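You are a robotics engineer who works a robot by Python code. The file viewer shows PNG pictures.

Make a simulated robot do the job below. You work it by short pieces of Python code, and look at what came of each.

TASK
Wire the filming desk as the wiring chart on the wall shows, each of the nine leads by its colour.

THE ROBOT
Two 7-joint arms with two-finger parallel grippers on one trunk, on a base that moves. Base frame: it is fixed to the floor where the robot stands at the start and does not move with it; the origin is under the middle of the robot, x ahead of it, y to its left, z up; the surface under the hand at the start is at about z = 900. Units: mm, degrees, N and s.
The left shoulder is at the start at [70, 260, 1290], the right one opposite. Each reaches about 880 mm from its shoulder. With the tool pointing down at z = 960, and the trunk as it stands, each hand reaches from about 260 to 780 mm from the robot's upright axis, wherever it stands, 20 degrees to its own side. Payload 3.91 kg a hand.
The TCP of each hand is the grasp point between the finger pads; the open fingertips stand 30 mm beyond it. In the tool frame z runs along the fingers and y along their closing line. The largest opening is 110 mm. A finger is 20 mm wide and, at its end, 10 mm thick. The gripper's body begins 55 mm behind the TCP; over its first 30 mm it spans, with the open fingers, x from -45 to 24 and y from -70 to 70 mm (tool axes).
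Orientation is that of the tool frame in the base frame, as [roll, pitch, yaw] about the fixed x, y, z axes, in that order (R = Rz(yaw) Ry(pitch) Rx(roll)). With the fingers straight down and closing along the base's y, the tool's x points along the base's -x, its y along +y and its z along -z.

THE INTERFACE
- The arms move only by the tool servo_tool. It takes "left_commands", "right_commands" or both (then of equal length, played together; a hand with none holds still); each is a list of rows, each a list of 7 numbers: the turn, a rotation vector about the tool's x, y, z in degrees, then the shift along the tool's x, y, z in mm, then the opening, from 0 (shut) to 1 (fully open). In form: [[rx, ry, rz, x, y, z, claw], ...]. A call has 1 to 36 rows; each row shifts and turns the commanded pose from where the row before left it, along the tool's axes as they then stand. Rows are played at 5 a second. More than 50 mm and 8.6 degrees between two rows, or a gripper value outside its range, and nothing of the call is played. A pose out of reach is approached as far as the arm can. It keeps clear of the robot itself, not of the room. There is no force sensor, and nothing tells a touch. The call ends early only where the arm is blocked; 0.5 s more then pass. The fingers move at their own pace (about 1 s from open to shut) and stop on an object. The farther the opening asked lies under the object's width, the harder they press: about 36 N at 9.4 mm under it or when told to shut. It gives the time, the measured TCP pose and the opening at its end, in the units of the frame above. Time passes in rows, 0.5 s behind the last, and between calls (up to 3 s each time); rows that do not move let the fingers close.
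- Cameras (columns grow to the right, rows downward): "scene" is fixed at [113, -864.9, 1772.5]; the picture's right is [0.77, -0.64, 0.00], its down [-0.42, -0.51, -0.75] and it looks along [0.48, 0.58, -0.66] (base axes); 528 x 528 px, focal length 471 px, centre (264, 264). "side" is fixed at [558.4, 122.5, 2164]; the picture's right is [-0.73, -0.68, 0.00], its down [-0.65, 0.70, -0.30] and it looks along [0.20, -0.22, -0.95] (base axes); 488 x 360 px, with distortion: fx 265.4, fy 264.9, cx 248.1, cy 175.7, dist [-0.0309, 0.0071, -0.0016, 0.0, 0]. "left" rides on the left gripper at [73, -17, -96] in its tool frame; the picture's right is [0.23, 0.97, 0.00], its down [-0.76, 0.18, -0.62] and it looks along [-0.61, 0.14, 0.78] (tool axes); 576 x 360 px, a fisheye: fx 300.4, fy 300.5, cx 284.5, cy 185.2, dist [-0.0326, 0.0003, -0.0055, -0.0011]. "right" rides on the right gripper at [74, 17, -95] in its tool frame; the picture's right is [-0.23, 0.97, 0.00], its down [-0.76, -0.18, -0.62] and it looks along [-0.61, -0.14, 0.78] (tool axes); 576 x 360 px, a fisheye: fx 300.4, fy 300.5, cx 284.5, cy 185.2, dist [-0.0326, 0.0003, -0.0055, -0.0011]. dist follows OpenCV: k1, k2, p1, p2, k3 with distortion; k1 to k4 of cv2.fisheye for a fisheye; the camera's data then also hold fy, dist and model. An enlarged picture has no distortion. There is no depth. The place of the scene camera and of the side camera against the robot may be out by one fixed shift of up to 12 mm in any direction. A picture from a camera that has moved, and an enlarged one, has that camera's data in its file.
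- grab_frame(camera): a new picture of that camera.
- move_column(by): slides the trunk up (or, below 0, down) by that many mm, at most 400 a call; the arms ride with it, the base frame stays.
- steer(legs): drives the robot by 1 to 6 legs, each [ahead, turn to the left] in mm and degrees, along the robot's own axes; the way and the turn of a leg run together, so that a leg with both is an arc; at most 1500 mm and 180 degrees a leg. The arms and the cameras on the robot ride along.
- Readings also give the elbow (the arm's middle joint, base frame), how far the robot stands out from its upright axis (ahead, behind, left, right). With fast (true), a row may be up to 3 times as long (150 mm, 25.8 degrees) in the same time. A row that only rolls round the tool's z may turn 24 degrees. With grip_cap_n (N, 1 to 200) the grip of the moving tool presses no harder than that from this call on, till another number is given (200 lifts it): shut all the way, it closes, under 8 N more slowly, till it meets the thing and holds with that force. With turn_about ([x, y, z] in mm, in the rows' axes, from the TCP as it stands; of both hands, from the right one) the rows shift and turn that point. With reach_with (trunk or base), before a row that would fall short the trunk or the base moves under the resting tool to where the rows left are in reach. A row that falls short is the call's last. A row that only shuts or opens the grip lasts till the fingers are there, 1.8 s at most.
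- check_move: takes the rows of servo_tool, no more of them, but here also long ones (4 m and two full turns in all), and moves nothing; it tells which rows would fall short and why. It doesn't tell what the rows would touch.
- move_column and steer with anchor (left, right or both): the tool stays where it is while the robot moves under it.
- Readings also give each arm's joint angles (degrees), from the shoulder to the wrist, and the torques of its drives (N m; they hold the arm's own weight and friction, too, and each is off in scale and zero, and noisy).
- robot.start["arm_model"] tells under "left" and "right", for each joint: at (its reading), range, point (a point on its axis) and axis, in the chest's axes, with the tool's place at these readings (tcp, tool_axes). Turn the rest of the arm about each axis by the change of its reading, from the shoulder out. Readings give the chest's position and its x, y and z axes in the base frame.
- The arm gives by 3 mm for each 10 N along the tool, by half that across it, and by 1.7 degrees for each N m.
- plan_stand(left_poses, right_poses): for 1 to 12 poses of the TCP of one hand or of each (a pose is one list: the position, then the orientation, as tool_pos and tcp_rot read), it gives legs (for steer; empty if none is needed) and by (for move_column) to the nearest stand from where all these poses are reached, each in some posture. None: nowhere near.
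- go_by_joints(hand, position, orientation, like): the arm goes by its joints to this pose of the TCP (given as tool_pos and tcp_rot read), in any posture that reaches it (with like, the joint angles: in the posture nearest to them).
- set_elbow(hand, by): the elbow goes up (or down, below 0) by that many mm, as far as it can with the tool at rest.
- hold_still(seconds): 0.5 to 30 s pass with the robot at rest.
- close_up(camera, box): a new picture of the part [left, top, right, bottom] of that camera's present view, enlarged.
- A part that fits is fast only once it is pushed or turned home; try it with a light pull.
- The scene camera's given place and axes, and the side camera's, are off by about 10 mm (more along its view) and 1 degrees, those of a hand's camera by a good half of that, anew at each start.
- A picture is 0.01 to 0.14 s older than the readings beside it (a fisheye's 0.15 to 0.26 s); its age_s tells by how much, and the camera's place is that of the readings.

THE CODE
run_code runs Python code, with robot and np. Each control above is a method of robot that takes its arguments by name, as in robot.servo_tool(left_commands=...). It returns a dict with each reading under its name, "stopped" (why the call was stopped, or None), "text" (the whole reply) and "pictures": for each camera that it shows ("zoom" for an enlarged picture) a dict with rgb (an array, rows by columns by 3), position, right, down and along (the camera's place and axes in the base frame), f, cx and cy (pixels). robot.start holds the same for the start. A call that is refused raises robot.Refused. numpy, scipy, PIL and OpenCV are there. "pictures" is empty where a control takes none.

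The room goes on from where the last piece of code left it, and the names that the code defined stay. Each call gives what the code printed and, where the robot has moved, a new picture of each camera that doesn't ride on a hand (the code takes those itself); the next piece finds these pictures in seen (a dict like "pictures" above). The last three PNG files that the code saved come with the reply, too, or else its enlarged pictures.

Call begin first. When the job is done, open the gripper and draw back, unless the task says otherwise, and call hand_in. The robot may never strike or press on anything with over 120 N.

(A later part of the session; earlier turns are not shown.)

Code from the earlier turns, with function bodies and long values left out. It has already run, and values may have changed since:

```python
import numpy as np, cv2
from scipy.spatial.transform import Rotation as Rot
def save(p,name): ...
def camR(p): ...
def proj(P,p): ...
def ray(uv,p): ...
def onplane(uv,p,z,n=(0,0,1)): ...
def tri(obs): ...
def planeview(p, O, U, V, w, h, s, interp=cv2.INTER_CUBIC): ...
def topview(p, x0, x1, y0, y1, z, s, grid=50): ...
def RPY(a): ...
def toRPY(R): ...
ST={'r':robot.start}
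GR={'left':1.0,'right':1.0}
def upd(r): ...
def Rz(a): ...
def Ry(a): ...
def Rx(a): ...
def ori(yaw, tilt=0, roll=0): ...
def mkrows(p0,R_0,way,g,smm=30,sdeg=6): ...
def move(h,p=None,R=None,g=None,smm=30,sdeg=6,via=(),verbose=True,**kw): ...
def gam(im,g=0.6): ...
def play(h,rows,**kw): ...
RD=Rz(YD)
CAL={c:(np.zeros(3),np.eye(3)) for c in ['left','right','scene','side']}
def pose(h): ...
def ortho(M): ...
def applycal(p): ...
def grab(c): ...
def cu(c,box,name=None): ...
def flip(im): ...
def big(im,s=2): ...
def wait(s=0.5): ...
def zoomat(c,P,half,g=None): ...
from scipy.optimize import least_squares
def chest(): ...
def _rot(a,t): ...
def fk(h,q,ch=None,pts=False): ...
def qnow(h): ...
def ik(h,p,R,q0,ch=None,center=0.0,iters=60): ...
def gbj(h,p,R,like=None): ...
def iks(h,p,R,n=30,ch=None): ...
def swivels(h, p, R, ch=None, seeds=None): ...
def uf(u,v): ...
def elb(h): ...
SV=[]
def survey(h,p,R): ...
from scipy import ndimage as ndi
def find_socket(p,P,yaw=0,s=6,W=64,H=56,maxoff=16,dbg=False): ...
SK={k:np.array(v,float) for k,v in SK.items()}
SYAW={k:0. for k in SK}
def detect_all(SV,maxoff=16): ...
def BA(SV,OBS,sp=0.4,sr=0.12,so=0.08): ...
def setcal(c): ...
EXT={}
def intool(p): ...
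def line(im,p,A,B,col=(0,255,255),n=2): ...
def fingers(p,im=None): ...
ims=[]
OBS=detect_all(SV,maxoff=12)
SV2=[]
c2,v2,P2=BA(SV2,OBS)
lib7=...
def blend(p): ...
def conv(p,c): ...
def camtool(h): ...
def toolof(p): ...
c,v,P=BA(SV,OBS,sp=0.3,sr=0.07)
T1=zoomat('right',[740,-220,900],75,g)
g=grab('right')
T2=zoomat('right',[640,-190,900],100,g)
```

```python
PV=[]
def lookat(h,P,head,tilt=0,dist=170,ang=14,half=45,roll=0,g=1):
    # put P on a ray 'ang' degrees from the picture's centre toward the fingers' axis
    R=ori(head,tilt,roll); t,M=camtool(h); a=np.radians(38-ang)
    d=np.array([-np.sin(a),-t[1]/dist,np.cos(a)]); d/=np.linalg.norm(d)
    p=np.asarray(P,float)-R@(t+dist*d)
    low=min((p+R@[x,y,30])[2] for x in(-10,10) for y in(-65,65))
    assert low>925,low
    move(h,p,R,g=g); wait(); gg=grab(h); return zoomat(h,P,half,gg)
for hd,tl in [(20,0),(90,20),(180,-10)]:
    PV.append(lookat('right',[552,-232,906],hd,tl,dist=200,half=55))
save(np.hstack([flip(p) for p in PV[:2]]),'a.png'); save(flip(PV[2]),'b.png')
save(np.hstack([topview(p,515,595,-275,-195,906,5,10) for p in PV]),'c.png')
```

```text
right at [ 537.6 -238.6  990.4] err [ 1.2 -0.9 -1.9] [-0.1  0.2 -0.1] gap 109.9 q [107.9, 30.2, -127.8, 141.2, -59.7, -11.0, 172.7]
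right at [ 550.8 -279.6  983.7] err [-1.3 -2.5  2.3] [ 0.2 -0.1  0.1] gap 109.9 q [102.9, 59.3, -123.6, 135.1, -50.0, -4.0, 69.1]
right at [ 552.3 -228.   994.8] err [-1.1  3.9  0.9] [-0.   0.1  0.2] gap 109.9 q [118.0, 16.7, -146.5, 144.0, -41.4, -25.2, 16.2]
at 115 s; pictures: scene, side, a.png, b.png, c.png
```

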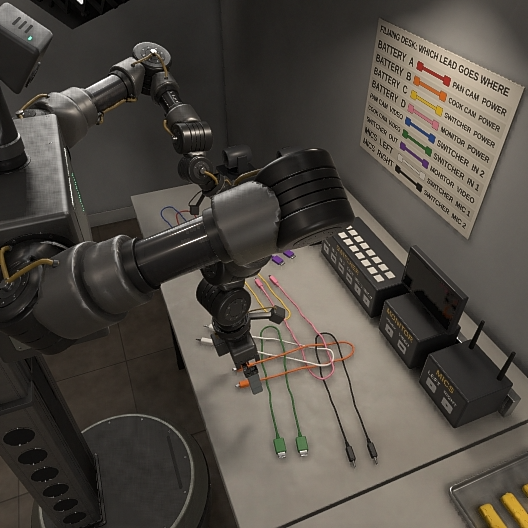

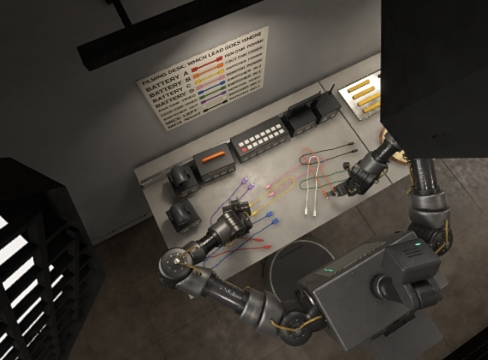

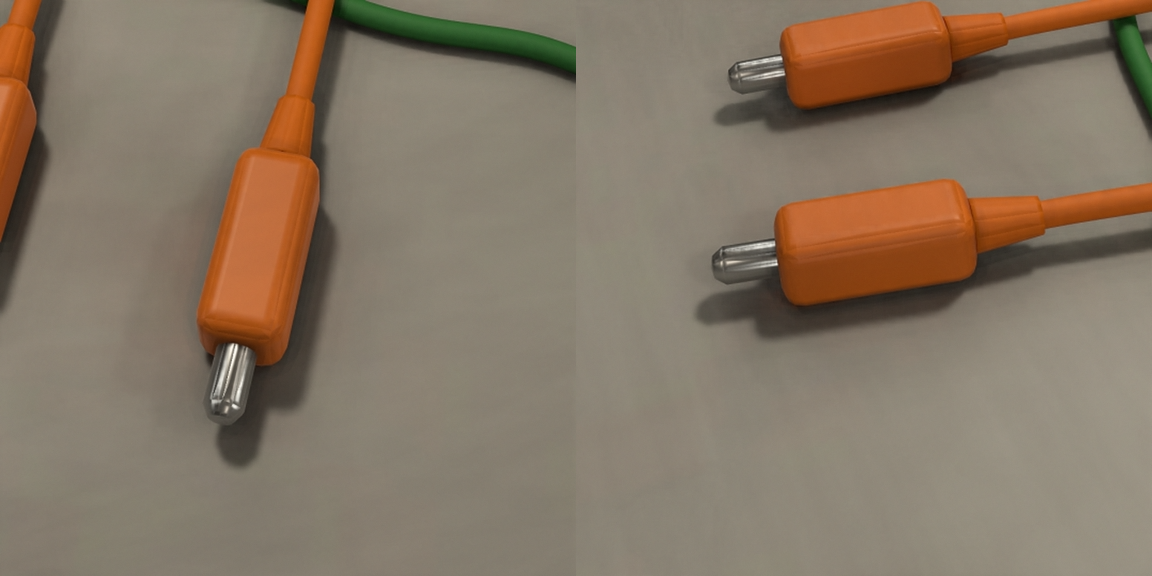

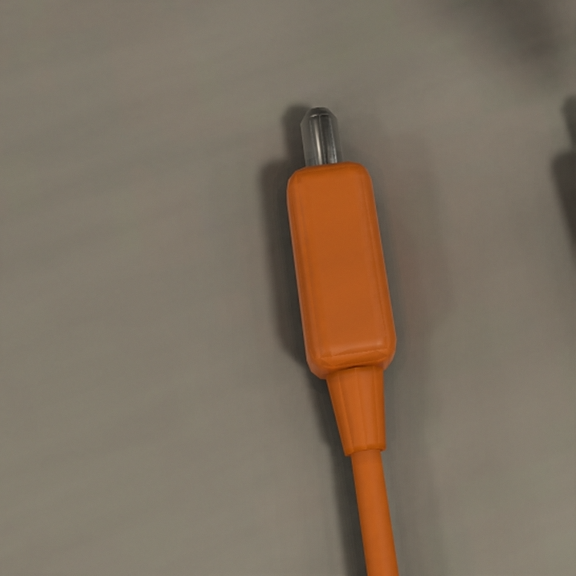

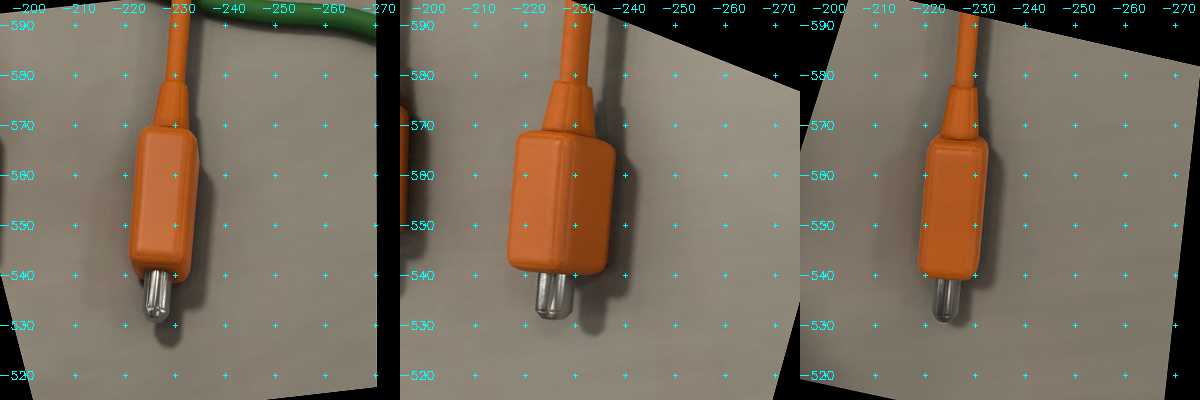

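```python
lib8=r'''
KIND={'red':'P','orange':'P','yellow':'P','pink':'P','blue':'V','green':'V','purple':'V','white':'A','black':'A'}
DIM={'P':dict(a=14,b=6,c=6,rho=2.0,Lp=9.5,pb=2.75,pc=2.75,ch=1.3,r1=3.8,r2=2.7,Lr=10),
     'A':dict(a=14,b=6,c=6,rho=2.0,Lp=14,pb=1.75,pc=1.75,ch=0.8,r1=3.8,r2=2.7,Lr=10),
     'V':dict(a=14,b=10,c=5,rho=2.0,Lp=9,pb=7,pc=2.3,ch=0.8,r1=3.8,r2=2.7,Lr=10)}
_i=np.arange(90)+0.5; _ph=np.arccos(1-2*_i/90); _th=np.pi*(1+5**.5)*_i
_SP=np.c_[np.cos(_th)*np.sin(_ph),np.sin(_th)*np.sin(_ph),np.cos(_ph)]*1.015
_an=np.linspace(0,2*np.pi,24,endpoint=False)
def parts(k,d=None):
    d=d or DIM[k]; a,b,c,r=d['a'],d['b'],d['c'],d['rho']
    body=np.vstack([_SP*r+[i*(a-r),j*(b-r),l*(c-r)] for i in(-1,1) for j in(-1,1) for l in(-1,1)])
    def ring(x,u,v,rect=False):
        if rect: return np.array([[x,i*u,j*v] for i in(-1,1) for j in(-1,1)])
        return np.c_[np.full(24,x),u*np.cos(_an),v*np.sin(_an)]
    rc=k=='V'; ch=d['ch']
    pin=np.vstack([ring(a,d['pb'],d['pc'],rc),ring(a+d['Lp']-ch,d['pb'],d['pc'],rc),ring(a+d['Lp'],d['pb']-ch,d['pc']-ch,rc)])
    cone=np.vstack([ring(-a,d['r1'],d['r1']),ring(-a-d['Lr'],d['r2'],d['r2'])])
    return body,pin,cone
def hull(X,p):
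    q=proj(X,p); i=cv2.convexHull(q.astype(np.float32),returnPoints=False,clockwise=False).ravel(); return i,q[i]
def inside(poly,q,m=0):
    c=poly.astype(np.float32); return np.array([cv2.pointPolygonTest(c,(float(u),float(v)),True)>-m for u,v in q])
def feat(p,col):
    key='feat_'+('L' if col in('white','black') else 'C')
    if key not in p:
        im=ndi.gaussian_filter(p['rgb'].astype(np.float32),(0.8,0.8,0))+6
        if col in('white','black'): p[key]=np.log(im.mean(2))[...,None].repeat(3,2)*0.25
        else: p[key]=(im-im.mean(2,keepdims=True))/(im.mean(2,keepdims=True)*0.5+40)*0.6
    return p[key]
def fingerpolys(p):
    if p['cam'] not in('left','right'): return []
    q=intool(p); y=p['gap']/2
    return [hull(np.array([[x,s*yy,z] for x in(-10.5,10.5) for yy,z in((y-0.3,30),(y+10,30),(y-0.3,-50),(y+18,-50))]),q)[1] for s in(-1,1)]
def sil(p,k,c,R,d=None,step=5,part=0):
    P=parts(k,d); W=[X@R.T+c for X in P]; H=[hull(X,p) for X in W]
    i,q=H[part]; X=P[part][i]; Xn=np.roll(X,-1,0); qn=np.roll(q,-1,0); L=np.linalg.norm(qn-q,axis=1); cum=np.r_[0,np.cumsum(L)]
    s=np.arange(0,cum[-1],step); j=np.searchsorted(cum,s,'right')-1; t=((s-cum[j])/np.maximum(L[j],1e-9))[:,None]
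    X3=X[j]*(1-t)+Xn[j]*t; q2=q[j]*(1-t)+qn[j]*t; tg=(qn-q)[j]/np.maximum(L[j],1e-9)[:,None]; n=np.c_[tg[:,1],-tg[:,0]]
    n*=np.sign(((q2-q.mean(0))*n).sum(1))[:,None]
    ok=np.ones(len(s),bool)
    for o in range(3):
        if o!=part and (part!=0 or True): ok&=~inside(H[o][1],q2,3)
    for f in fingerpolys(p): ok&=~inside(f,q2,2)
    h,w=p['rgb'].shape[:2]; ok&=(q2.min(1)>3)&(q2[:,0]<w-4)&(q2[:,1]<h-4)
    return X3[ok],q2[ok],n[ok]
def edges(F,q,n,rng):
    t=np.arange(-rng,rng+.01,0.5); tg=np.c_[-n[:,1],n[:,0]]; pr=0
    for o in(-1.5,0,1.5):
        S=(q+o*tg)[:,None]+t[None,:,None]*n[:,None]
        pr=pr+cv2.remap(F,S[...,0].astype(np.float32),S[...,1].astype(np.float32),cv2.INTER_LINEAR,borderMode=cv2.BORDER_REPLICATE)/3
    g=np.linalg.norm(np.gradient(pr,axis=1),axis=2)*2; sc=g*np.exp(-0.5*(t/(0.8*rng))**2)
    j=np.clip(sc.argmax(1),1,len(t)-2); r=np.arange(len(q)); a,b,c=g[r,j-1],g[r,j],g[r,j+1]
    dd=np.clip(0.5*(a-c)/np.minimum(a-2*b+c,-1e-9),-1,1)
    return t[j]+dd*0.5,b
def fitplug(ps,col,mk,x0,prior=None,rngs=(2.5,1.5,1.0,0.7,0.6),useparts=(0,2)):
    # mk(x,i) -> centre, R, dims for picture i
    k=KIND[col]; x=np.array(x0,float)
    for rg in rngs:
        D=[]
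        for i,p in enumerate(ps):
            c,R,d=mk(x,i); sc=p['f']/((c-p['position'])@p['along'])
            for part in useparts:
                X,q,n=sil(p,k,c,R,d,part=part)
                if len(q)<2: continue
                off,st=edges(feat(p,col),q,n,max(2,rg*sc)); w=np.clip(st/0.02,0,1)*(1 if part==0 else 0.5)
                dd=d or DIM[k]; D.append((i,p,X,q+off[:,None]*n,n,w/sc,dict(dd),part))
        def res(x):
            out=[]
            for i,p,X,e,n,w,d0,part in D:
                c,R,d=mk(x,i)
                if d is not None and part==0: X=X+np.sign(X)*[d['a']-d0['a'],d['b']-d0['b'],d['c']-d0['c']]
                elif d is not None: X=X+np.sign(X[:,:1])*[d['a']-d0['a'],0,0]
                out.append(((proj(X@R.T+c,p)-e)*n).sum(1)*w/0.15)
            if prior is not None: out.append(np.asarray(prior(x),float))
            return np.concatenate(out)
        s=least_squares(res,x,loss='cauchy',f_scale=max(1,rg*2)); x=s.x
    r=np.abs(s.fun)*0.15
    return x,float(np.median(r)),float((r<0.25).mean())
def overlay(p,k,c,R,d=None,g=0.7,im=None,colr=(0,255,255)):
    im=gam(p,g).copy() if im is None else im
    for X in parts(k,d):
        q=hull(X@R.T+c,p)[1]; cv2.polylines(im,[np.round(q*16).astype(np.int32)],True,colr,1,cv2.LINE_AA,4)
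    return im
def crop(im,p,P,half=150):
    u,v=np.round(proj(P,p)[0]).astype(int); h,w=im.shape[:2]; u=np.clip(u,half,w-half); v=np.clip(v,half,h-half)
    return im[v-half:v+half,u-half:u+half]
'''
open('lib8.py','w').write(lib8); exec(lib8)
def mk(x,i):
    d=dict(DIM['P']); d['a'],d['b'],d['c']=x[4:7]
    off=np.zeros(3) if i==0 else x[4+3*i:7+3*i]
    return x[:3]+off,Rz(x[3]),d
x,m,f=fitplug(PV,'orange',mk,[554,-227,906,176,14,6,6]+[0]*6,prior=lambda x:x[7:]/0.7)
print(x,m,f)
save(np.hstack([flip(crop(overlay(p,'P',*mk(x,i)),p,x[:3],200)) for i,p in enumerate(PV)]),'a.png')
```

```text
[ 552.09 -228.26  909.88  175.2    13.09    5.77    5.11    1.62   -3.89    0.79    2.91    2.19    0.32] 0.022092666832324383 0.9738903394255874
at 115 s; pictures: a.png
```

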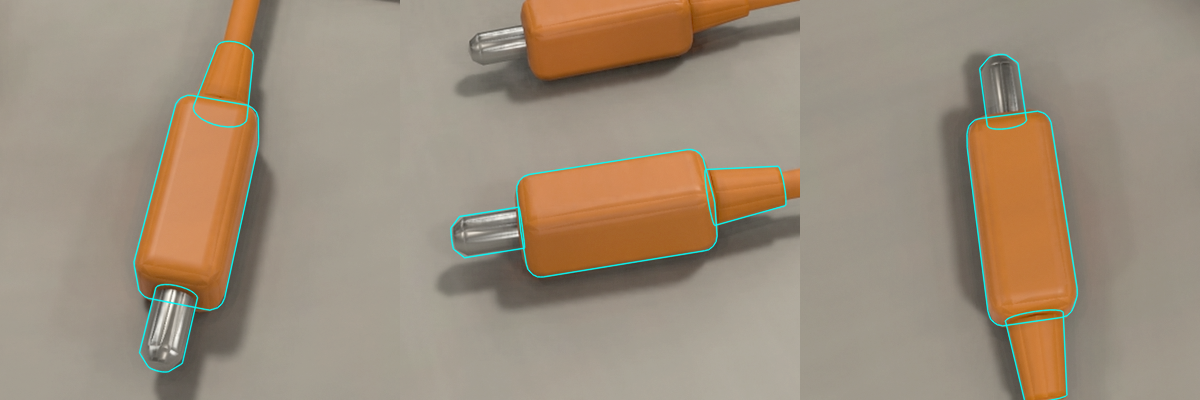

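```python
src=open('lib8.py').read()
src=src.replace("out.append(((proj(X@R.T+c,p)-e)*n).sum(1)*w/0.15)","r=((proj(X@R.T+c,p)-e)*n).sum(1)*w/0.15; fs=max(1,rg*2); out.append(np.sign(r)*fs*np.sqrt(np.log1p((r/fs)**2))*0.25)")
src=src.replace("s=least_squares(res,x,loss='cauchy',f_scale=max(1,rg*2)); x=s.x","s=least_squares(res,x); x=s.x").replace("r=np.abs(s.fun)*0.15","r=np.abs(s.fun)*0.15/0.25")
open('lib8.py','w').write(src); exec(src)
x,m,f=fitplug(PV,'orange',mk,[554,-227,906,176,13.5,6,5.5]+[0]*6,prior=lambda x:x[7:]/0.7)
print(x,m,f)
# the other kinds, each from two sides
PA=[lookat('right',[548,-28,906],hd,tl,dist=200,half=65) for hd,tl in [(140,0),(60,15)]]
PG=[lookat('right',[600,-385,906],hd,tl,dist=200,half=65) for hd,tl in [(90,10),(0,15)]]
save(np.hstack([topview(p,500,600,-80,20,906,4,10) for p in PA]),'a.png')
save(np.hstack([topview(p,550,650,-440,-340,906,4,10) for p in PG]),'b.png')
save(np.hstack([flip(PA[1]),flip(PG[1])]),'c.png')
```

```text
[ 553.98 -227.84  905.91  175.2    13.46    5.88    5.3     0.31    0.09    0.31    0.11    2.09    0.16] 0.04260995100580996 0.9922077922077922
right at [558.4 -44.1 992. ] err [-2.3 -5.4 -0.3] [ 0.  -0.1  0.1] gap 109.9 q [108.6, -2.0, -120.5, 122.5, -54.2, 0.2, 69.2]
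right at [532.2 -58.4 986.8] err [3.4 2.8 1.7] [-0.2  0.1 -0.3] gap 109.9 q [105.0, 5.1, -121.2, 137.2, -51.6, -23.6, 153.2]
right at [ 597.7 -421.   988.4] err [-2.4 -4.7  0.3] [0.1 0.4 0.1] gap 109.9 q [104.8, 68.5, -120.8, 116.5, -65.3, 4.5, 46.1]
right at [ 564.5 -382.3  983.5] err [ 2.9  2.7 -1.6] [ 0.1 -0.1 -0.2] gap 109.9 q [102.4, 66.7, -121.3, 139.2, -67.1, -25.5, 157.5]
at 130 s; pictures: scene, side, a.png, b.png, c.png
```

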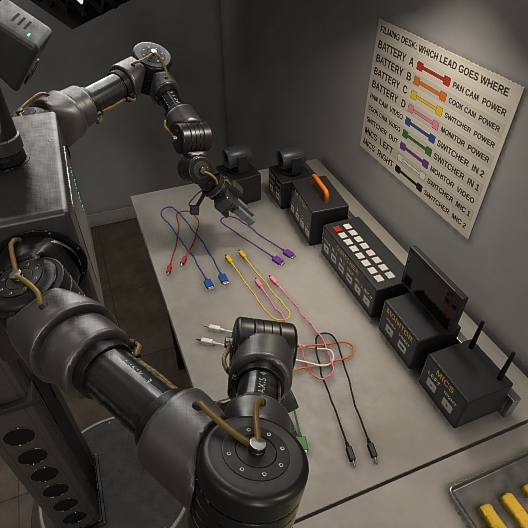

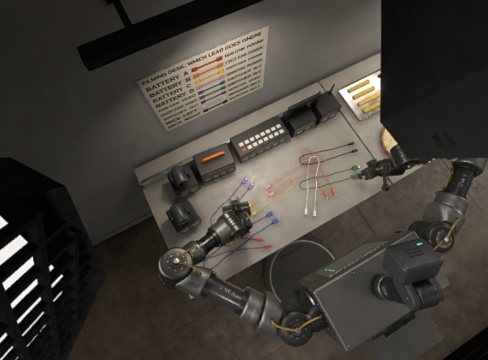

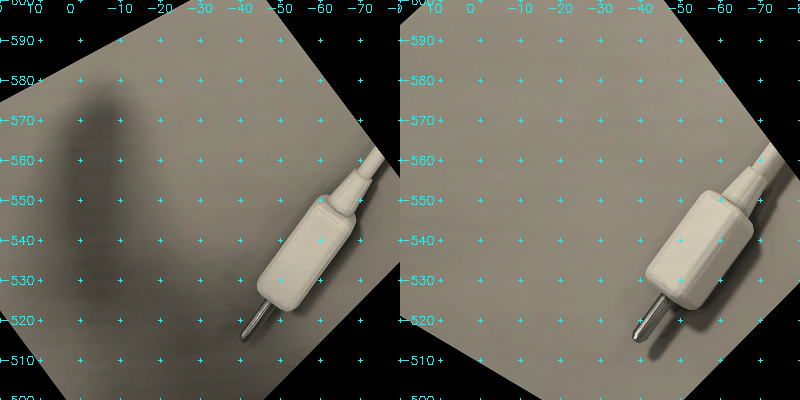

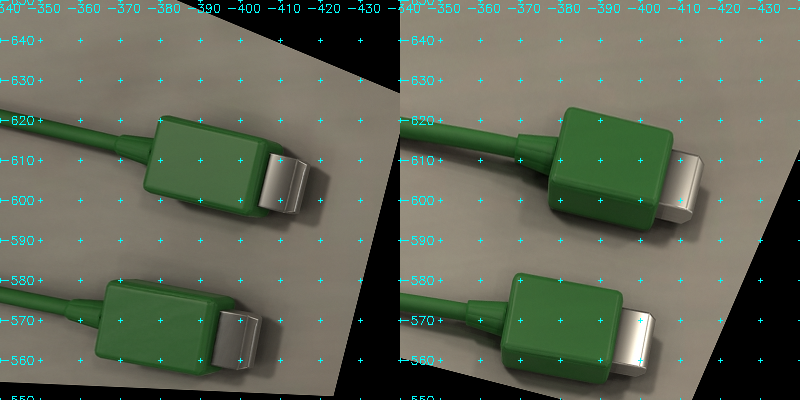

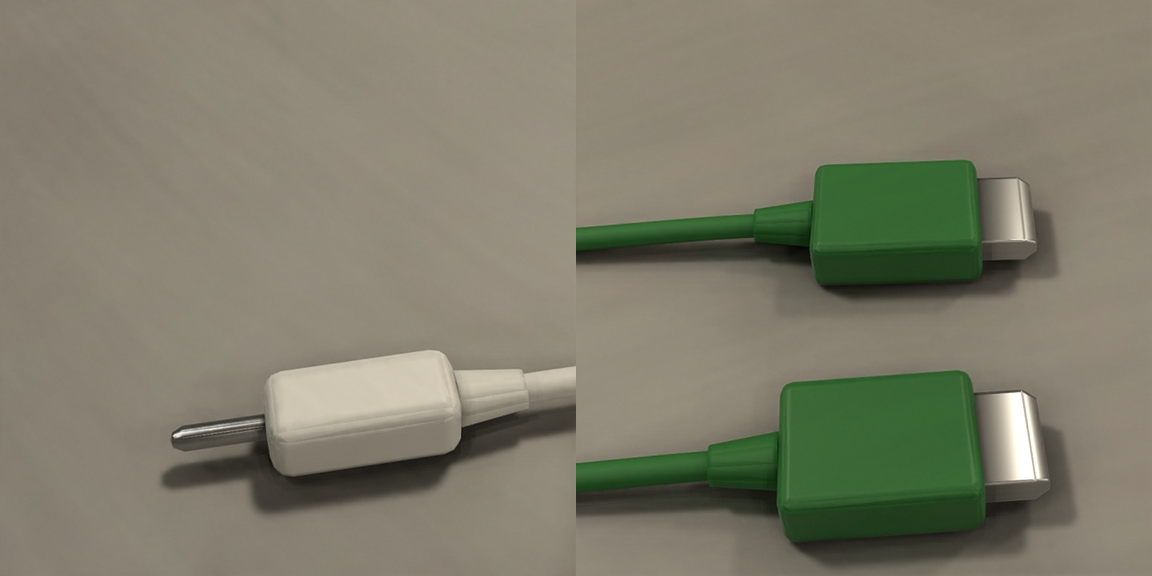

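```python
def mkd(k):
    def mk(x,i):
        d=dict(DIM[k]); d['a'],d['b'],d['c']=x[4:7]
        off=np.zeros(3) if i==0 else x[4+3*i:7+3*i]
        return x[:3]+off,Rz(x[3]),d
    return mk
EXTRA=[]; rows=[]
for ps,col,x0 in [(PV,'orange',[554,-227.5,906,175,13.5,5.8,5.4]),(PA,'white',[537,-56,906,146,13,5.5,5.5]),(PG,'green',[608,-392,906,-101,14,10,5.3]),(PG,'green',[568,-380,906,-98,14,10,5.3])]:
    k=KIND[col]; mk=mkd(k)
    x,m,f=fitplug(ps,col,mk,x0+[0]*(3*len(ps)-3),prior=lambda x:x[7:]/0.5); print(col,x,m,f)
    EXTRA.append([(p,proj(mk(x,i)[0],p)[0],x[:3]) for i,p in enumerate(ps)])
    rows.append(np.hstack([flip(crop(overlay(p,k,*mk(x,i)),p,x[:3],200)) for i,p in enumerate(ps[:2])]))
save(np.vstack(rows[1:3]),'a.png')
SVx=list(SV); OBx=list(OBS)
for j,E in enumerate(EXTRA):
    SK['x%d'%j]=E[0][2].copy()
    for p,uv,_ in E:
        ii=[i for i,s in enumerate(SVx) if s[0] is p]
        if not ii: SVx.append((p,[])); ii=[len(SVx)-1]
        OBx.append((ii[0],'x%d'%j,uv,p,None))
c,v,P=BA(SVx,OBx,sp=0.3,sr=0.07)
```

```text
orange [ 554.01 -227.81  905.9   175.23   13.46    5.88    5.31    0.25    0.14    0.25    0.09    2.04    0.15] 0.052465402599874165 0.9922077922077922
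white [537.2  -56.7  907.12 143.74  13.26   5.92   5.31  -0.25   0.65   0.23] 0.025595402825758996 0.951417004048583
green [ 608.49 -392.59  904.46 -103.52   13.87    9.79    4.95    0.15    0.14    0.15] 0.017391330612066686 1.0
green [ 568.37 -380.39  904.4  -100.44   13.88    9.83    5.      0.13    0.13    0.15] 0.022716589283156726 1.0
rms 0.07472847012626334 max 0.2870472386151065
[[ 2.28 -0.27  9.35  0.05 -0.01 -0.43]
 [-1.13  8.27  5.17 -0.02  0.48  0.46]]
[[0.46 0.58 0.43 0.09 0.06 0.05]
 [0.26 0.48 0.39 0.08 0.06 0.05]]
[[-0.22  0.32 -0.1   0.01  0.03  0.06]
 [-0.89  0.39  0.09 -0.08  0.03  0.01]
 [ 0.36  0.29  0.21  0.03 -0.04  0.  ]
 [ 0.33 -0.03 -0.01  0.03 -0.03 -0.06]
 [ 0.42 -0.45 -0.17 -0.02 -0.02 -0.03]
 [-0.42  0.07  0.16  0.01 -0.01  0.07]
 [ 0.16 -0.11  0.04 -0.02 -0.02 -0.03]
 [-0.02 -0.32 -0.09 -0.03  0.01 -0.04]
 [-0.21  0.03 -0.11  0.08  0.04  0.02]
 [ 0.13 -0.35  0.87  0.03 -0.11 -0.05]
 [-0.28  0.44 -0.15  0.03  0.07  0.  ]
 [-0.02 -0.06 -0.32 -0.04  0.04  0.01]
 [-0.02  0.06  0.24  0.   -0.03  0.03]
 [ 0.51 -0.22 -0.34 -0.    0.01  0.02]
 [ 0.27  0.35  0.22  0.02 -0.06  0.11]
 [-0.19 -0.   -0.26 -0.02  0.05 -0.02]
 [-0.15  0.02  0.2  -0.06  0.    0.02]
 [ 0.01 -0.44 -0.17  0.04  0.03 -0.05]
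 [-0.09  0.56  0.    0.03  0.01  0.01]
 [-0.03  0.07  0.06  0.01  0.    0.  ]
 [ 0.12 -0.79 -0.07 -0.04 -0.01 -0.  ]
 [-0.11  0.41  0.11  0.03  0.01 -0.01]
 [ 0.11 -0.41 -0.11 -0.03 -0.01 -0.  ]
 [ 0.17  0.14  0.1   0.01 -0.01 -0.01]
 [-0.17 -0.14 -0.1  -0.01  0.01 -0.  ]]
cookP [871.17 413.81 938.34] [0.86 0.82 0.64] 3
cookV [871.88 364.49 938.09] [0.64 0.63 0.55] 4
A [887.45 284.18 938.09] [0.53 0.51 0.48] 9
B [884.62 244.38 938.04] [0.48 0.47 0.45] 10
C [881.78 204.6  937.91] [0.45 0.43 0.44] 8
D [878.84 164.7  937.97] [0.41 0.41 0.42] 7
swP [895.92  77.59 937.73] [0.38 0.36 0.4 ] 9
in1 [896.04  35.57 937.7 ] [0.35 0.34 0.38] 9
in2 [896.24  -6.39 937.64] [0.33 0.31 0.37] 13
out [896.42 -48.41 937.6 ] [0.33 0.29 0.37] 11
mic1 [896.58 -90.43 937.58] [0.32 0.28 0.37] 12
mic2 [ 896.72 -132.38  937.55] [0.33 0.27 0.37] 11
monP [ 897.12 -232.23  937.47] [0.37 0.26 0.39] 7
monV [ 897.37 -282.18  937.4 ] [0.37 0.26 0.4 ] 11
L [ 897.85 -387.11  937.21] [0.43 0.29 0.44] 8
R [ 898.02 -437.06  937.09] [0.5  0.34 0.49] 5
x0 [ 554.05 -226.88  905.68] [0.23 0.39 0.85] 3
x1 [536.88 -56.37 907.44] [0.29 0.37 0.93] 2
x2 [ 608.44 -392.35  904.69] [0.35 0.31 0.76] 2
x3 [ 568.34 -380.18  904.65] [0.31 0.31 0.76] 2
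at 130 s; pictures: a.png
```

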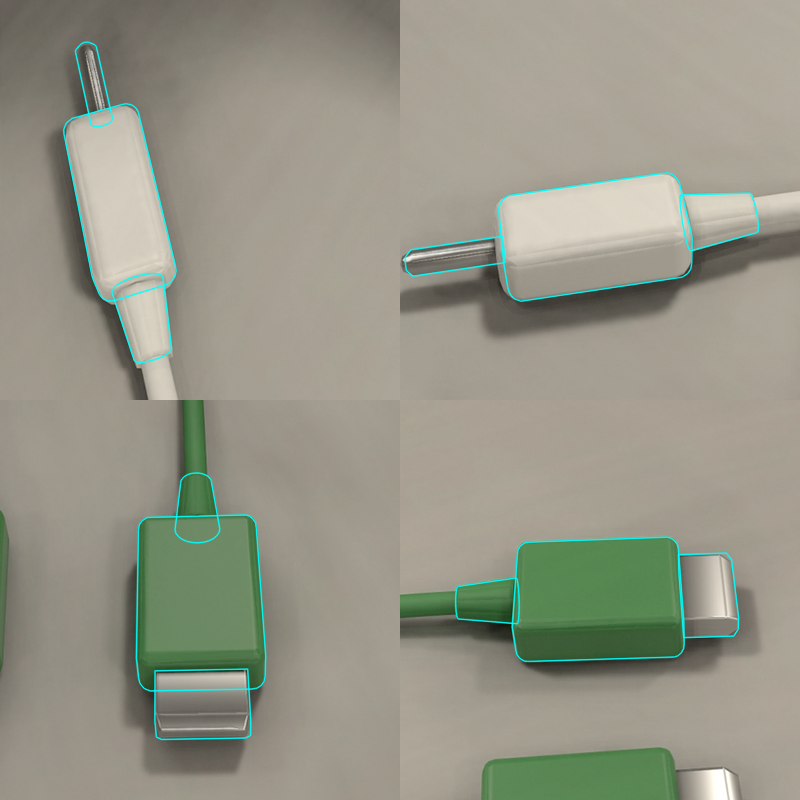

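```python
setcal(c); SK.update(P); SK={k:v for k,v in SK.items() if k[0]!='x'}
DIM['P'].update(a=13.5,b=5.9,c=5.4); DIM['A'].update(a=13.4,b=5.9,c=5.4); DIM['V'].update(a=13.9,b=9.85,c=5.0,rho=1.6)
move('right',[680,-380,1080],ori(10,10))
move('left',[560,300,1060],ori(-20,-5),g=1); wait(); print(elb('left'))
g=grab('left'); L1=zoomat('left',[580,330,900],140,g); save(gam(big(flip(L1),1.8),0.8),'a.png')
survey('left',[610,400,1010],ori(-5,15))
save(gam(big(flip(SV[-1][0]))),'b.png')
survey('left',[770,260,1040],ori(5,0,25))
save(gam(big(flip(SV[-1][0]))),'c.png')
```

```text
right at [ 678.3 -380.  1080.7] err [-1.7  0.   0.7] [-0.1  0.1  0.1] gap 109.9 q [114.4, 56.3, -114.9, 116.5, -73.7, 2.5, 138.6]
left at [ 561.1  299.2 1061.7] err [ 1.1 -0.8  1.7] [ 0.1 -0.3 -0.1] gap 109.6 q [120.7, 42.4, -127.6, 136.9, -65.3, 8.6, 157.9]
[ 527.  495. 1436.]
left at [ 610.6  399.5 1008.5] err [ 0.6 -0.5 -1.5] [ 0.1  0.1 -0.2] gap 109.6 q [111.5, 66.8, -125.7, 130.3, -63.9, -15.8, 143.7]
   elbow [ 431.  595. 1340.]
left at [ 775.   261.3 1043.1] err [5.  1.3 3.1] [-0.1  0.2  0. ] gap 109.6 q [108.4, 8.5, -132.7, 79.3, -78.9, 17.4, 158.0]
   elbow [ 627.  293. 1392.]
at 139 s; pictures: scene, side, a.png, b.png, c.png
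```

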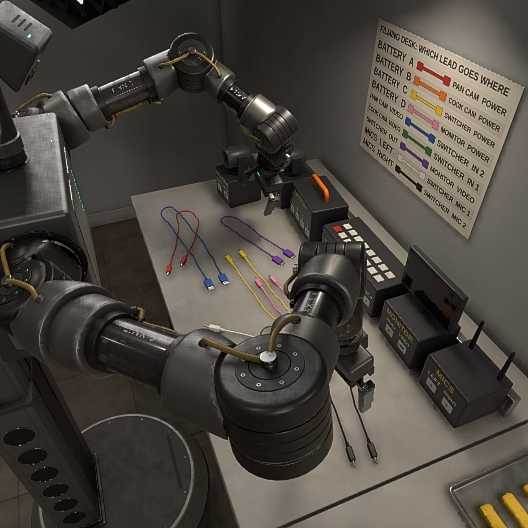

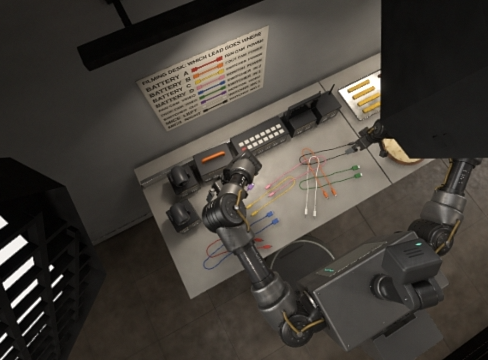

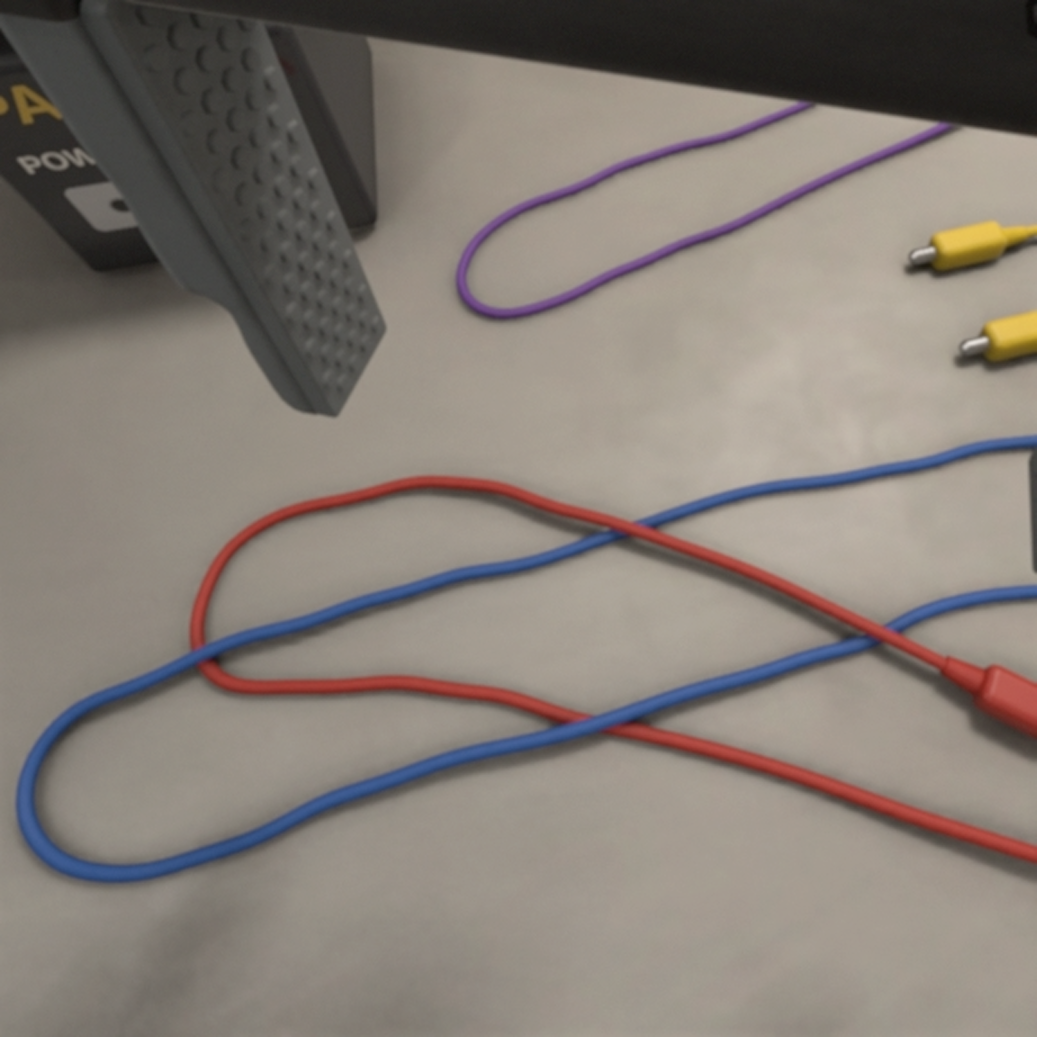

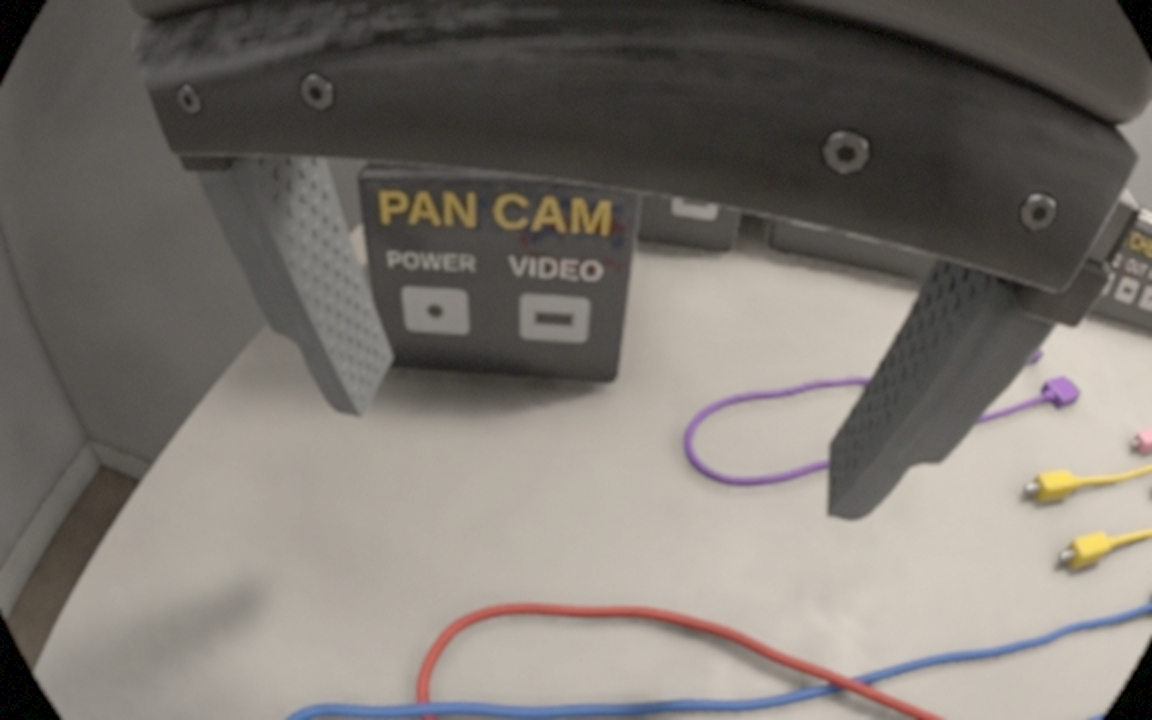

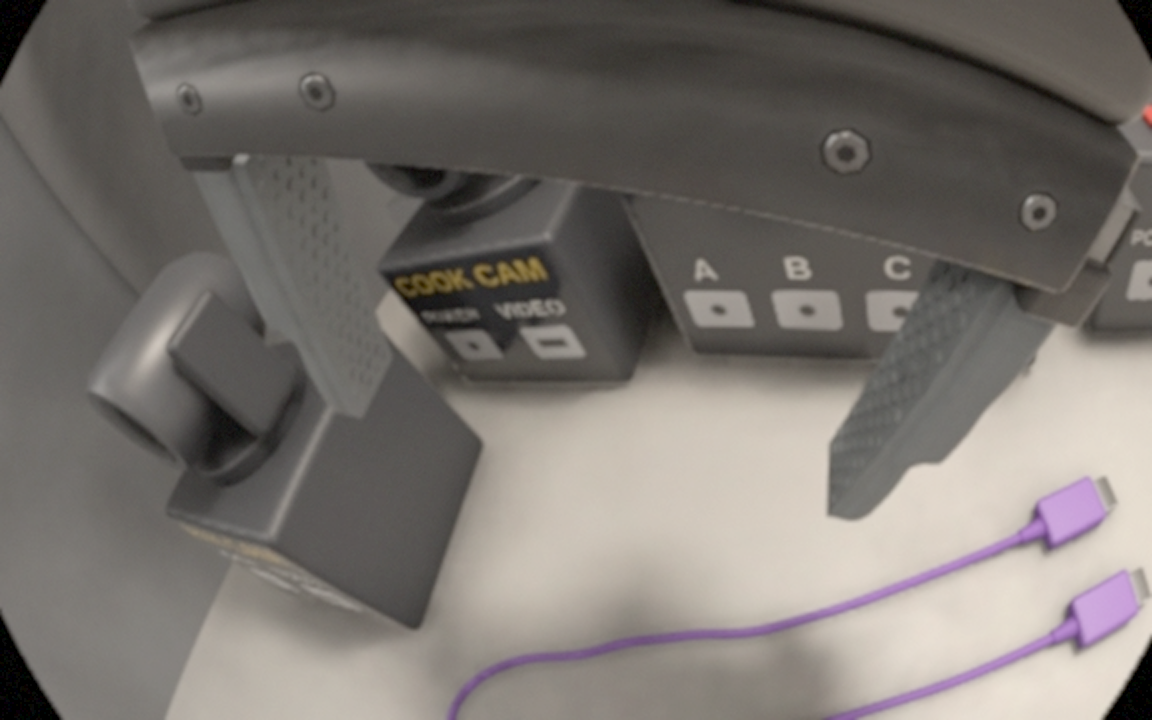

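```python
for g,zs in SV:
    for p in [g]+zs: applycal(p)
gA,gB=SV[-2][0],SV[-1][0]
print('pan right side bottom',onplane([uf(416,628),uf(483,445)],gB,900),'cook bottom',onplane([uf(465,379),uf(630,379)],gB,900))
print('pan front',onplane([uf(618,380)],gA,900),onplane([uf(268,480),uf(455,520),uf(505,398)],SV[10][0],900))
SK['panP']=onplane([uf(435,311)],gA,938)[0]; SK['panV']=onplane([uf(554,319)],gA,938)[0]; print(SK['panP'],SK['panV'])
d=SK['panP']-SK['panV']; SYAW['panP']=SYAW['panV']=-np.degrees(np.arctan2(d[0],d[1])); print(SYAW['panP'])
OBS=detect_all(SV,maxoff=10)
for k in ['panP','panV','cookP','cookV']:
    o=[(uv,p) for i,kk,uv,p,_ in OBS if kk==k]; print(k,len(o),tri(o) if len(o)>1 else None)
print('pan top corners',tri([(uf(272,538),gB),(uf(640,195),gA)]), tri([(uf(272,538),gB),(uf(78,418),SV[9][0])]))
print('head',tri([(uf(205,295),gB),(uf(108,178),SV[9][0])]),tri([(uf(170,348),gB),(uf(60,197),SV[9][0])]))
sd=grab('side'); z=zoomat('side',[800,430,980],45,sd); save(gam(topview(z,660,1040,250,620,1060,2.0)),'a.png'); save(gam(z),'b.png')
```

```text
pan right side bottom [[728.54 406.67 900.  ]
 [833.88 414.72 900.  ]] cook bottom [[878.55 451.7  900.  ]
 [878.66 340.53 900.  ]]
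pan front [[735.09 397.28 900.  ]] [[721.26 508.77 900.  ]
 [735.13 400.88 900.  ]
 [845.73 411.41 900.  ]]
[717.29 475.91 938.  ] [722.28 426.26 938.  ]
5.742285152660941
panP 2 (array([719.01, 476.95, 937.41]), [0.2, 0.2])
panV 2 (array([724.36, 427.07, 937.24]), [0.2, 0.2])
cookP 3 (array([870.46, 413.73, 938.44]), [1.0, 0.9, 0.3])
cookV 5 (array([871.62, 364.43, 938.54]), [0.6, 0.2, 0.7, 0.5, 0.6])
pan top corners (array([729.28, 398.81, 995.72]), [2.5, 2.5]) (array([730.31, 402.43, 995.55]), [0.6, 0.6])
head (array([ 788.76,  417.38, 1063.63]), [2.2, 2.2]) (array([ 766.02,  423.67, 1062.72]), [0.4, 0.4])
at 139 s; pictures: a.png, b.png
```

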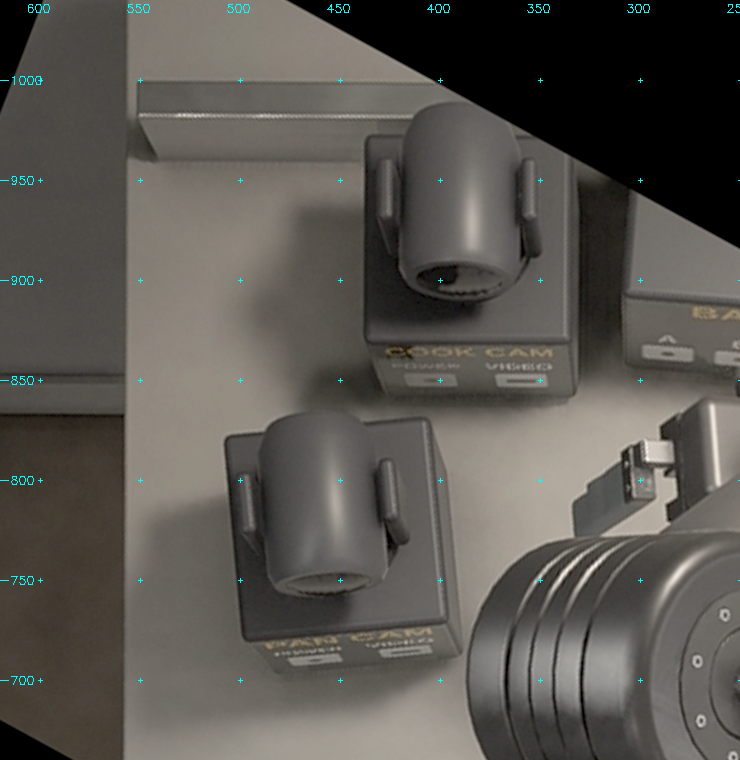

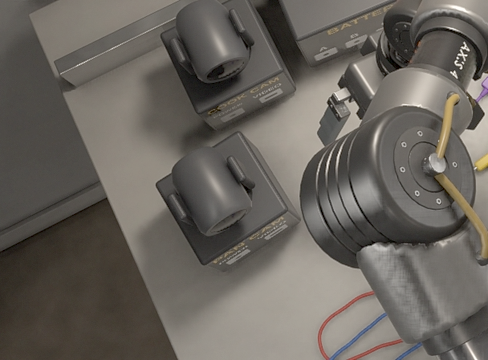

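```python
move('left',[700,230,1100],ori(-20,10))
applycal(T1); save(gam(topview(T1,680,820,-300,-130,906,5,10),0.8),'a.png')
```

```text
left at [ 696.6  228.8 1100.5] err [-3.4 -1.2  0.5] [ 0.2 -0.1  0.1] gap 109.6 q [118.9, 33.6, -119.8, 117.5, -63.0, 6.4, 151.7]
at 142 s; pictures: scene, side, a.png
```

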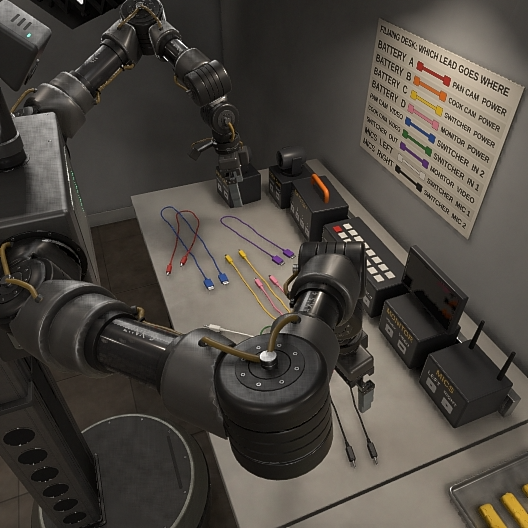

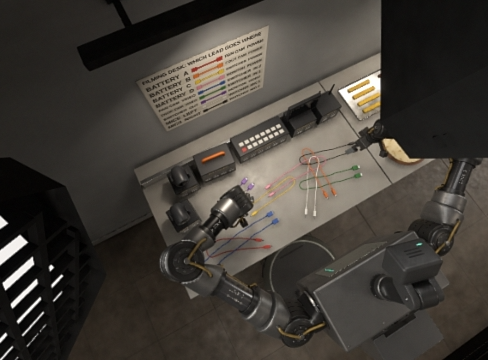

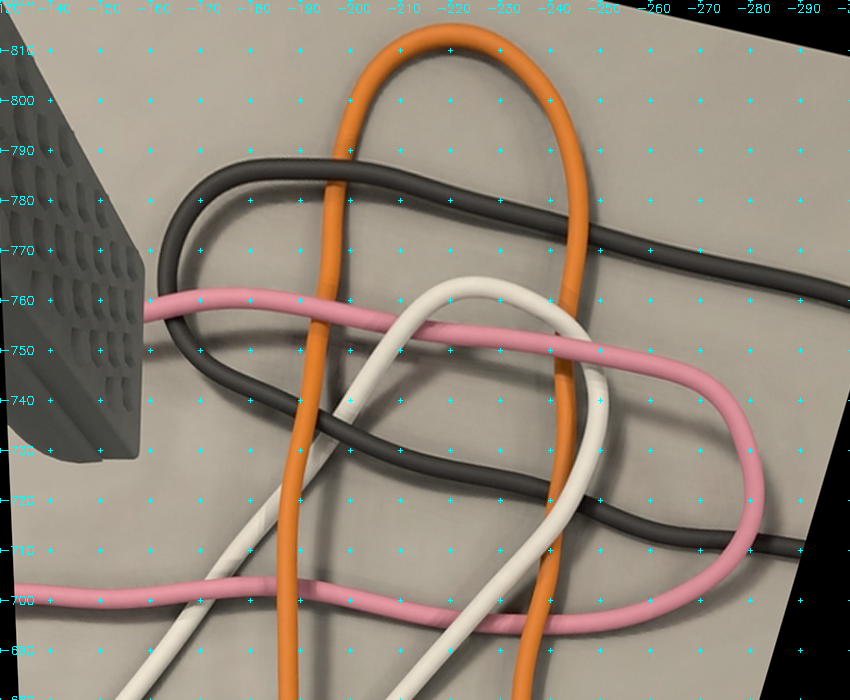

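```python
def turnto(h,p,head0,head1,tilt=0,g=None,**kw):
    p0,R_=pose(h); n=max(1,int(np.ceil(abs(head1-head0)/60)))
    via=[(p0+(np.asarray(p)-p0)*i/n,ori(head0+(head1-head0)*i/n,tilt*i/n)) for i in range(1,n)]
    return move(h,p,ori(head1,tilt),g=g,via=via,sdeg=8,**kw)
turnto('right',[784.5,-178,1010],10,280,g=16/110)
move('right',[784.5,-178,960],ori(280,0)); wait()
g=grab('right'); z=zoomat('right',[785,-190,905],70,g)
im=gam(z,0.8).copy(); R_=ori(280,0)
for s in(-1,1):
    C=[np.array([784.5,-178,932])+R_@[x,s*y,30] for x,y in[(-10,8),(10,8),(10,18),(-10,18),(-10,8)]]
    for a,b in zip(C,C[1:]): line(im,z,a,b)
save(flip(im),'a.png')
```

```text
right at [ 785.7 -178.4 1010.9] err [ 1.2 -0.4  0.9] [ 0.2  0.  -0.3] gap 16.2 q [105.3, 14.0, -126.5, 81.9, -59.4, 19.2, -121.6]
right at [ 783.9 -175.8  960.5] err [-0.6  2.2  0.5] [ 0.  -0.2  0.3] gap 16.2 q [99.4, 13.4, -126.3, 79.5, -57.8, 14.7, -123.1]
at 151 s; pictures: scene, side, a.png
```

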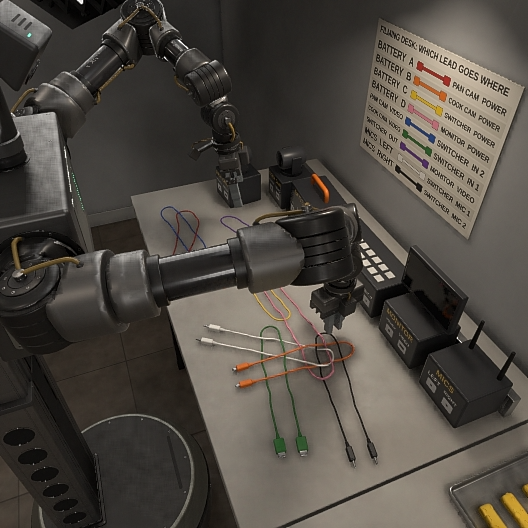

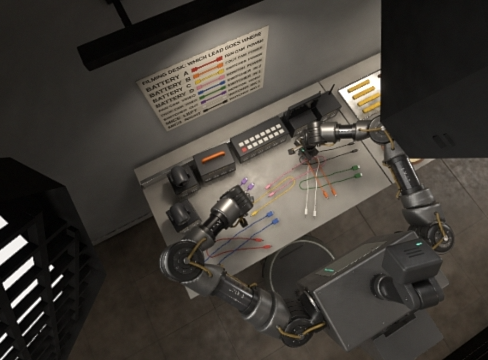

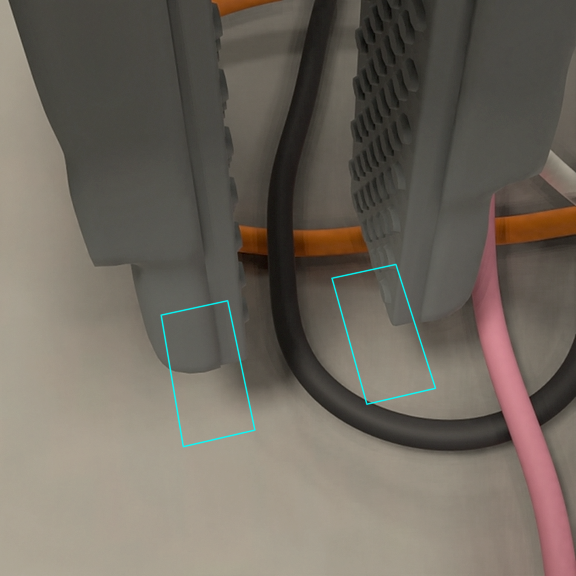

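```python
move('right',[784.2,-180.5,945],ori(283,0),smm=10)
move('right',[784.2,-180.5,932.5],ori(283,0),smm=6)
def grip(h,g,cap=None,n=1):
    GR[h]=g; kw={} if cap is None else {'grip_cap_n':cap}
    r=upd(robot.servo_tool(**{h+'_commands':[[0,0,0,0,0,0,g]]*n},**kw)); print(h,'gap',r[h+'_finger_gap'],pose(h)[0]); return r
grip('right',0,cap=6,n=3)
z1=zoomat('right',[785,-200,905],90)
move('right',[786,-130,945],ori(275,0),smm=8)
z2=zoomat('right',[780,-200,905],90)
save(np.hstack([gam(flip(z1),.8),gam(flip(z2),.8)]),'a.png')
```

```text
right at [ 785.8 -181.   945.5] err [ 1.6 -0.5  0.5] [0.  0.3 0. ] gap 16.2 q [98.0, 13.2, -127.6, 77.7, -56.3, 15.1, -126.7]
right at [ 783.8 -180.3  932.2] err [-0.4  0.2 -0.3] [-0.1 -0.1 -0.1] gap 16.2 q [96.1, 13.4, -126.6, 77.4, -56.6, 12.8, -127.0]
right gap 3.5 [ 780.85 -181.2   931.1 ]
right at [ 786.3 -129.4  945.8] err [0.3 0.6 0.8] [0.1 0.  0. ] gap 3.5 q [95.8, 7.6, -123.1, 73.1, -60.1, 14.5, -117.5]
at 157 s; pictures: scene, side, a.png
```

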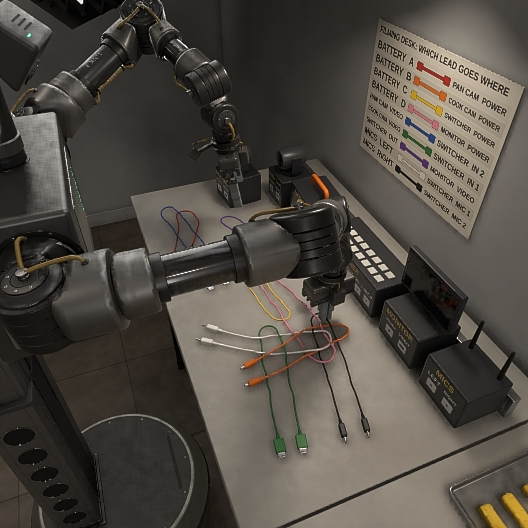

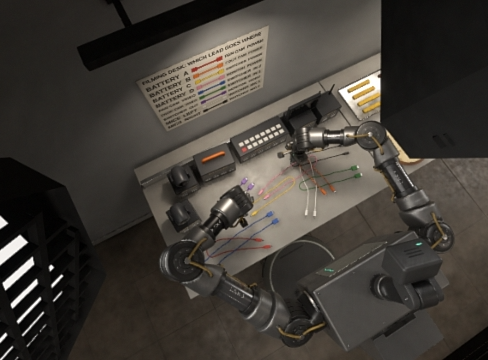

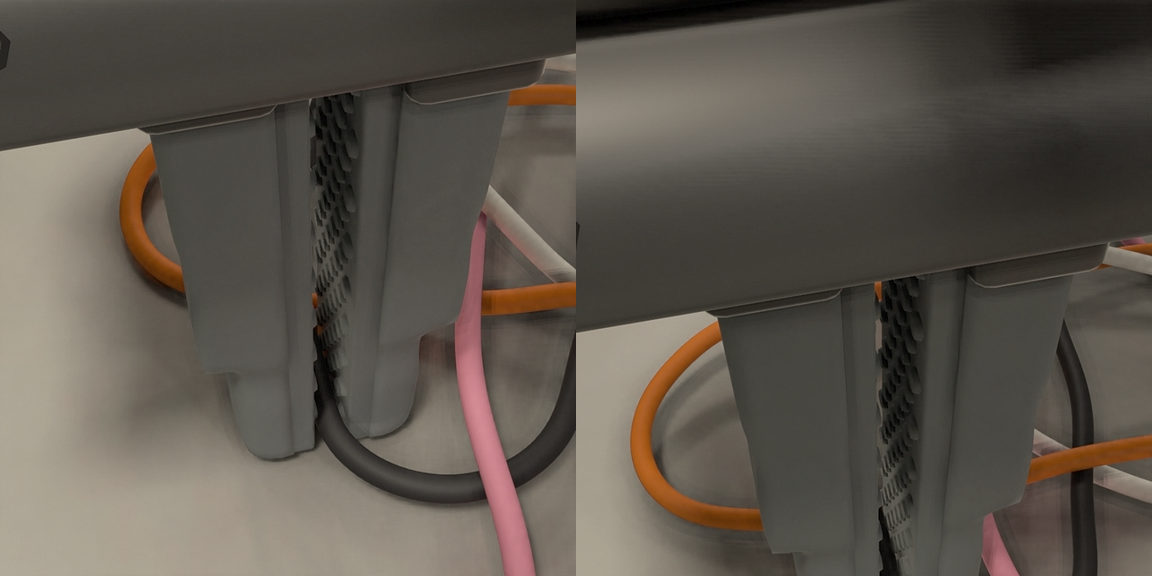

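```python
sc=grab('scene'); z=zoomat('scene',[690,-230,900],110,sc); save(gam(big(z,1.7),0.8),'a.png')
```

```text
at 157 s; pictures: a.png
```

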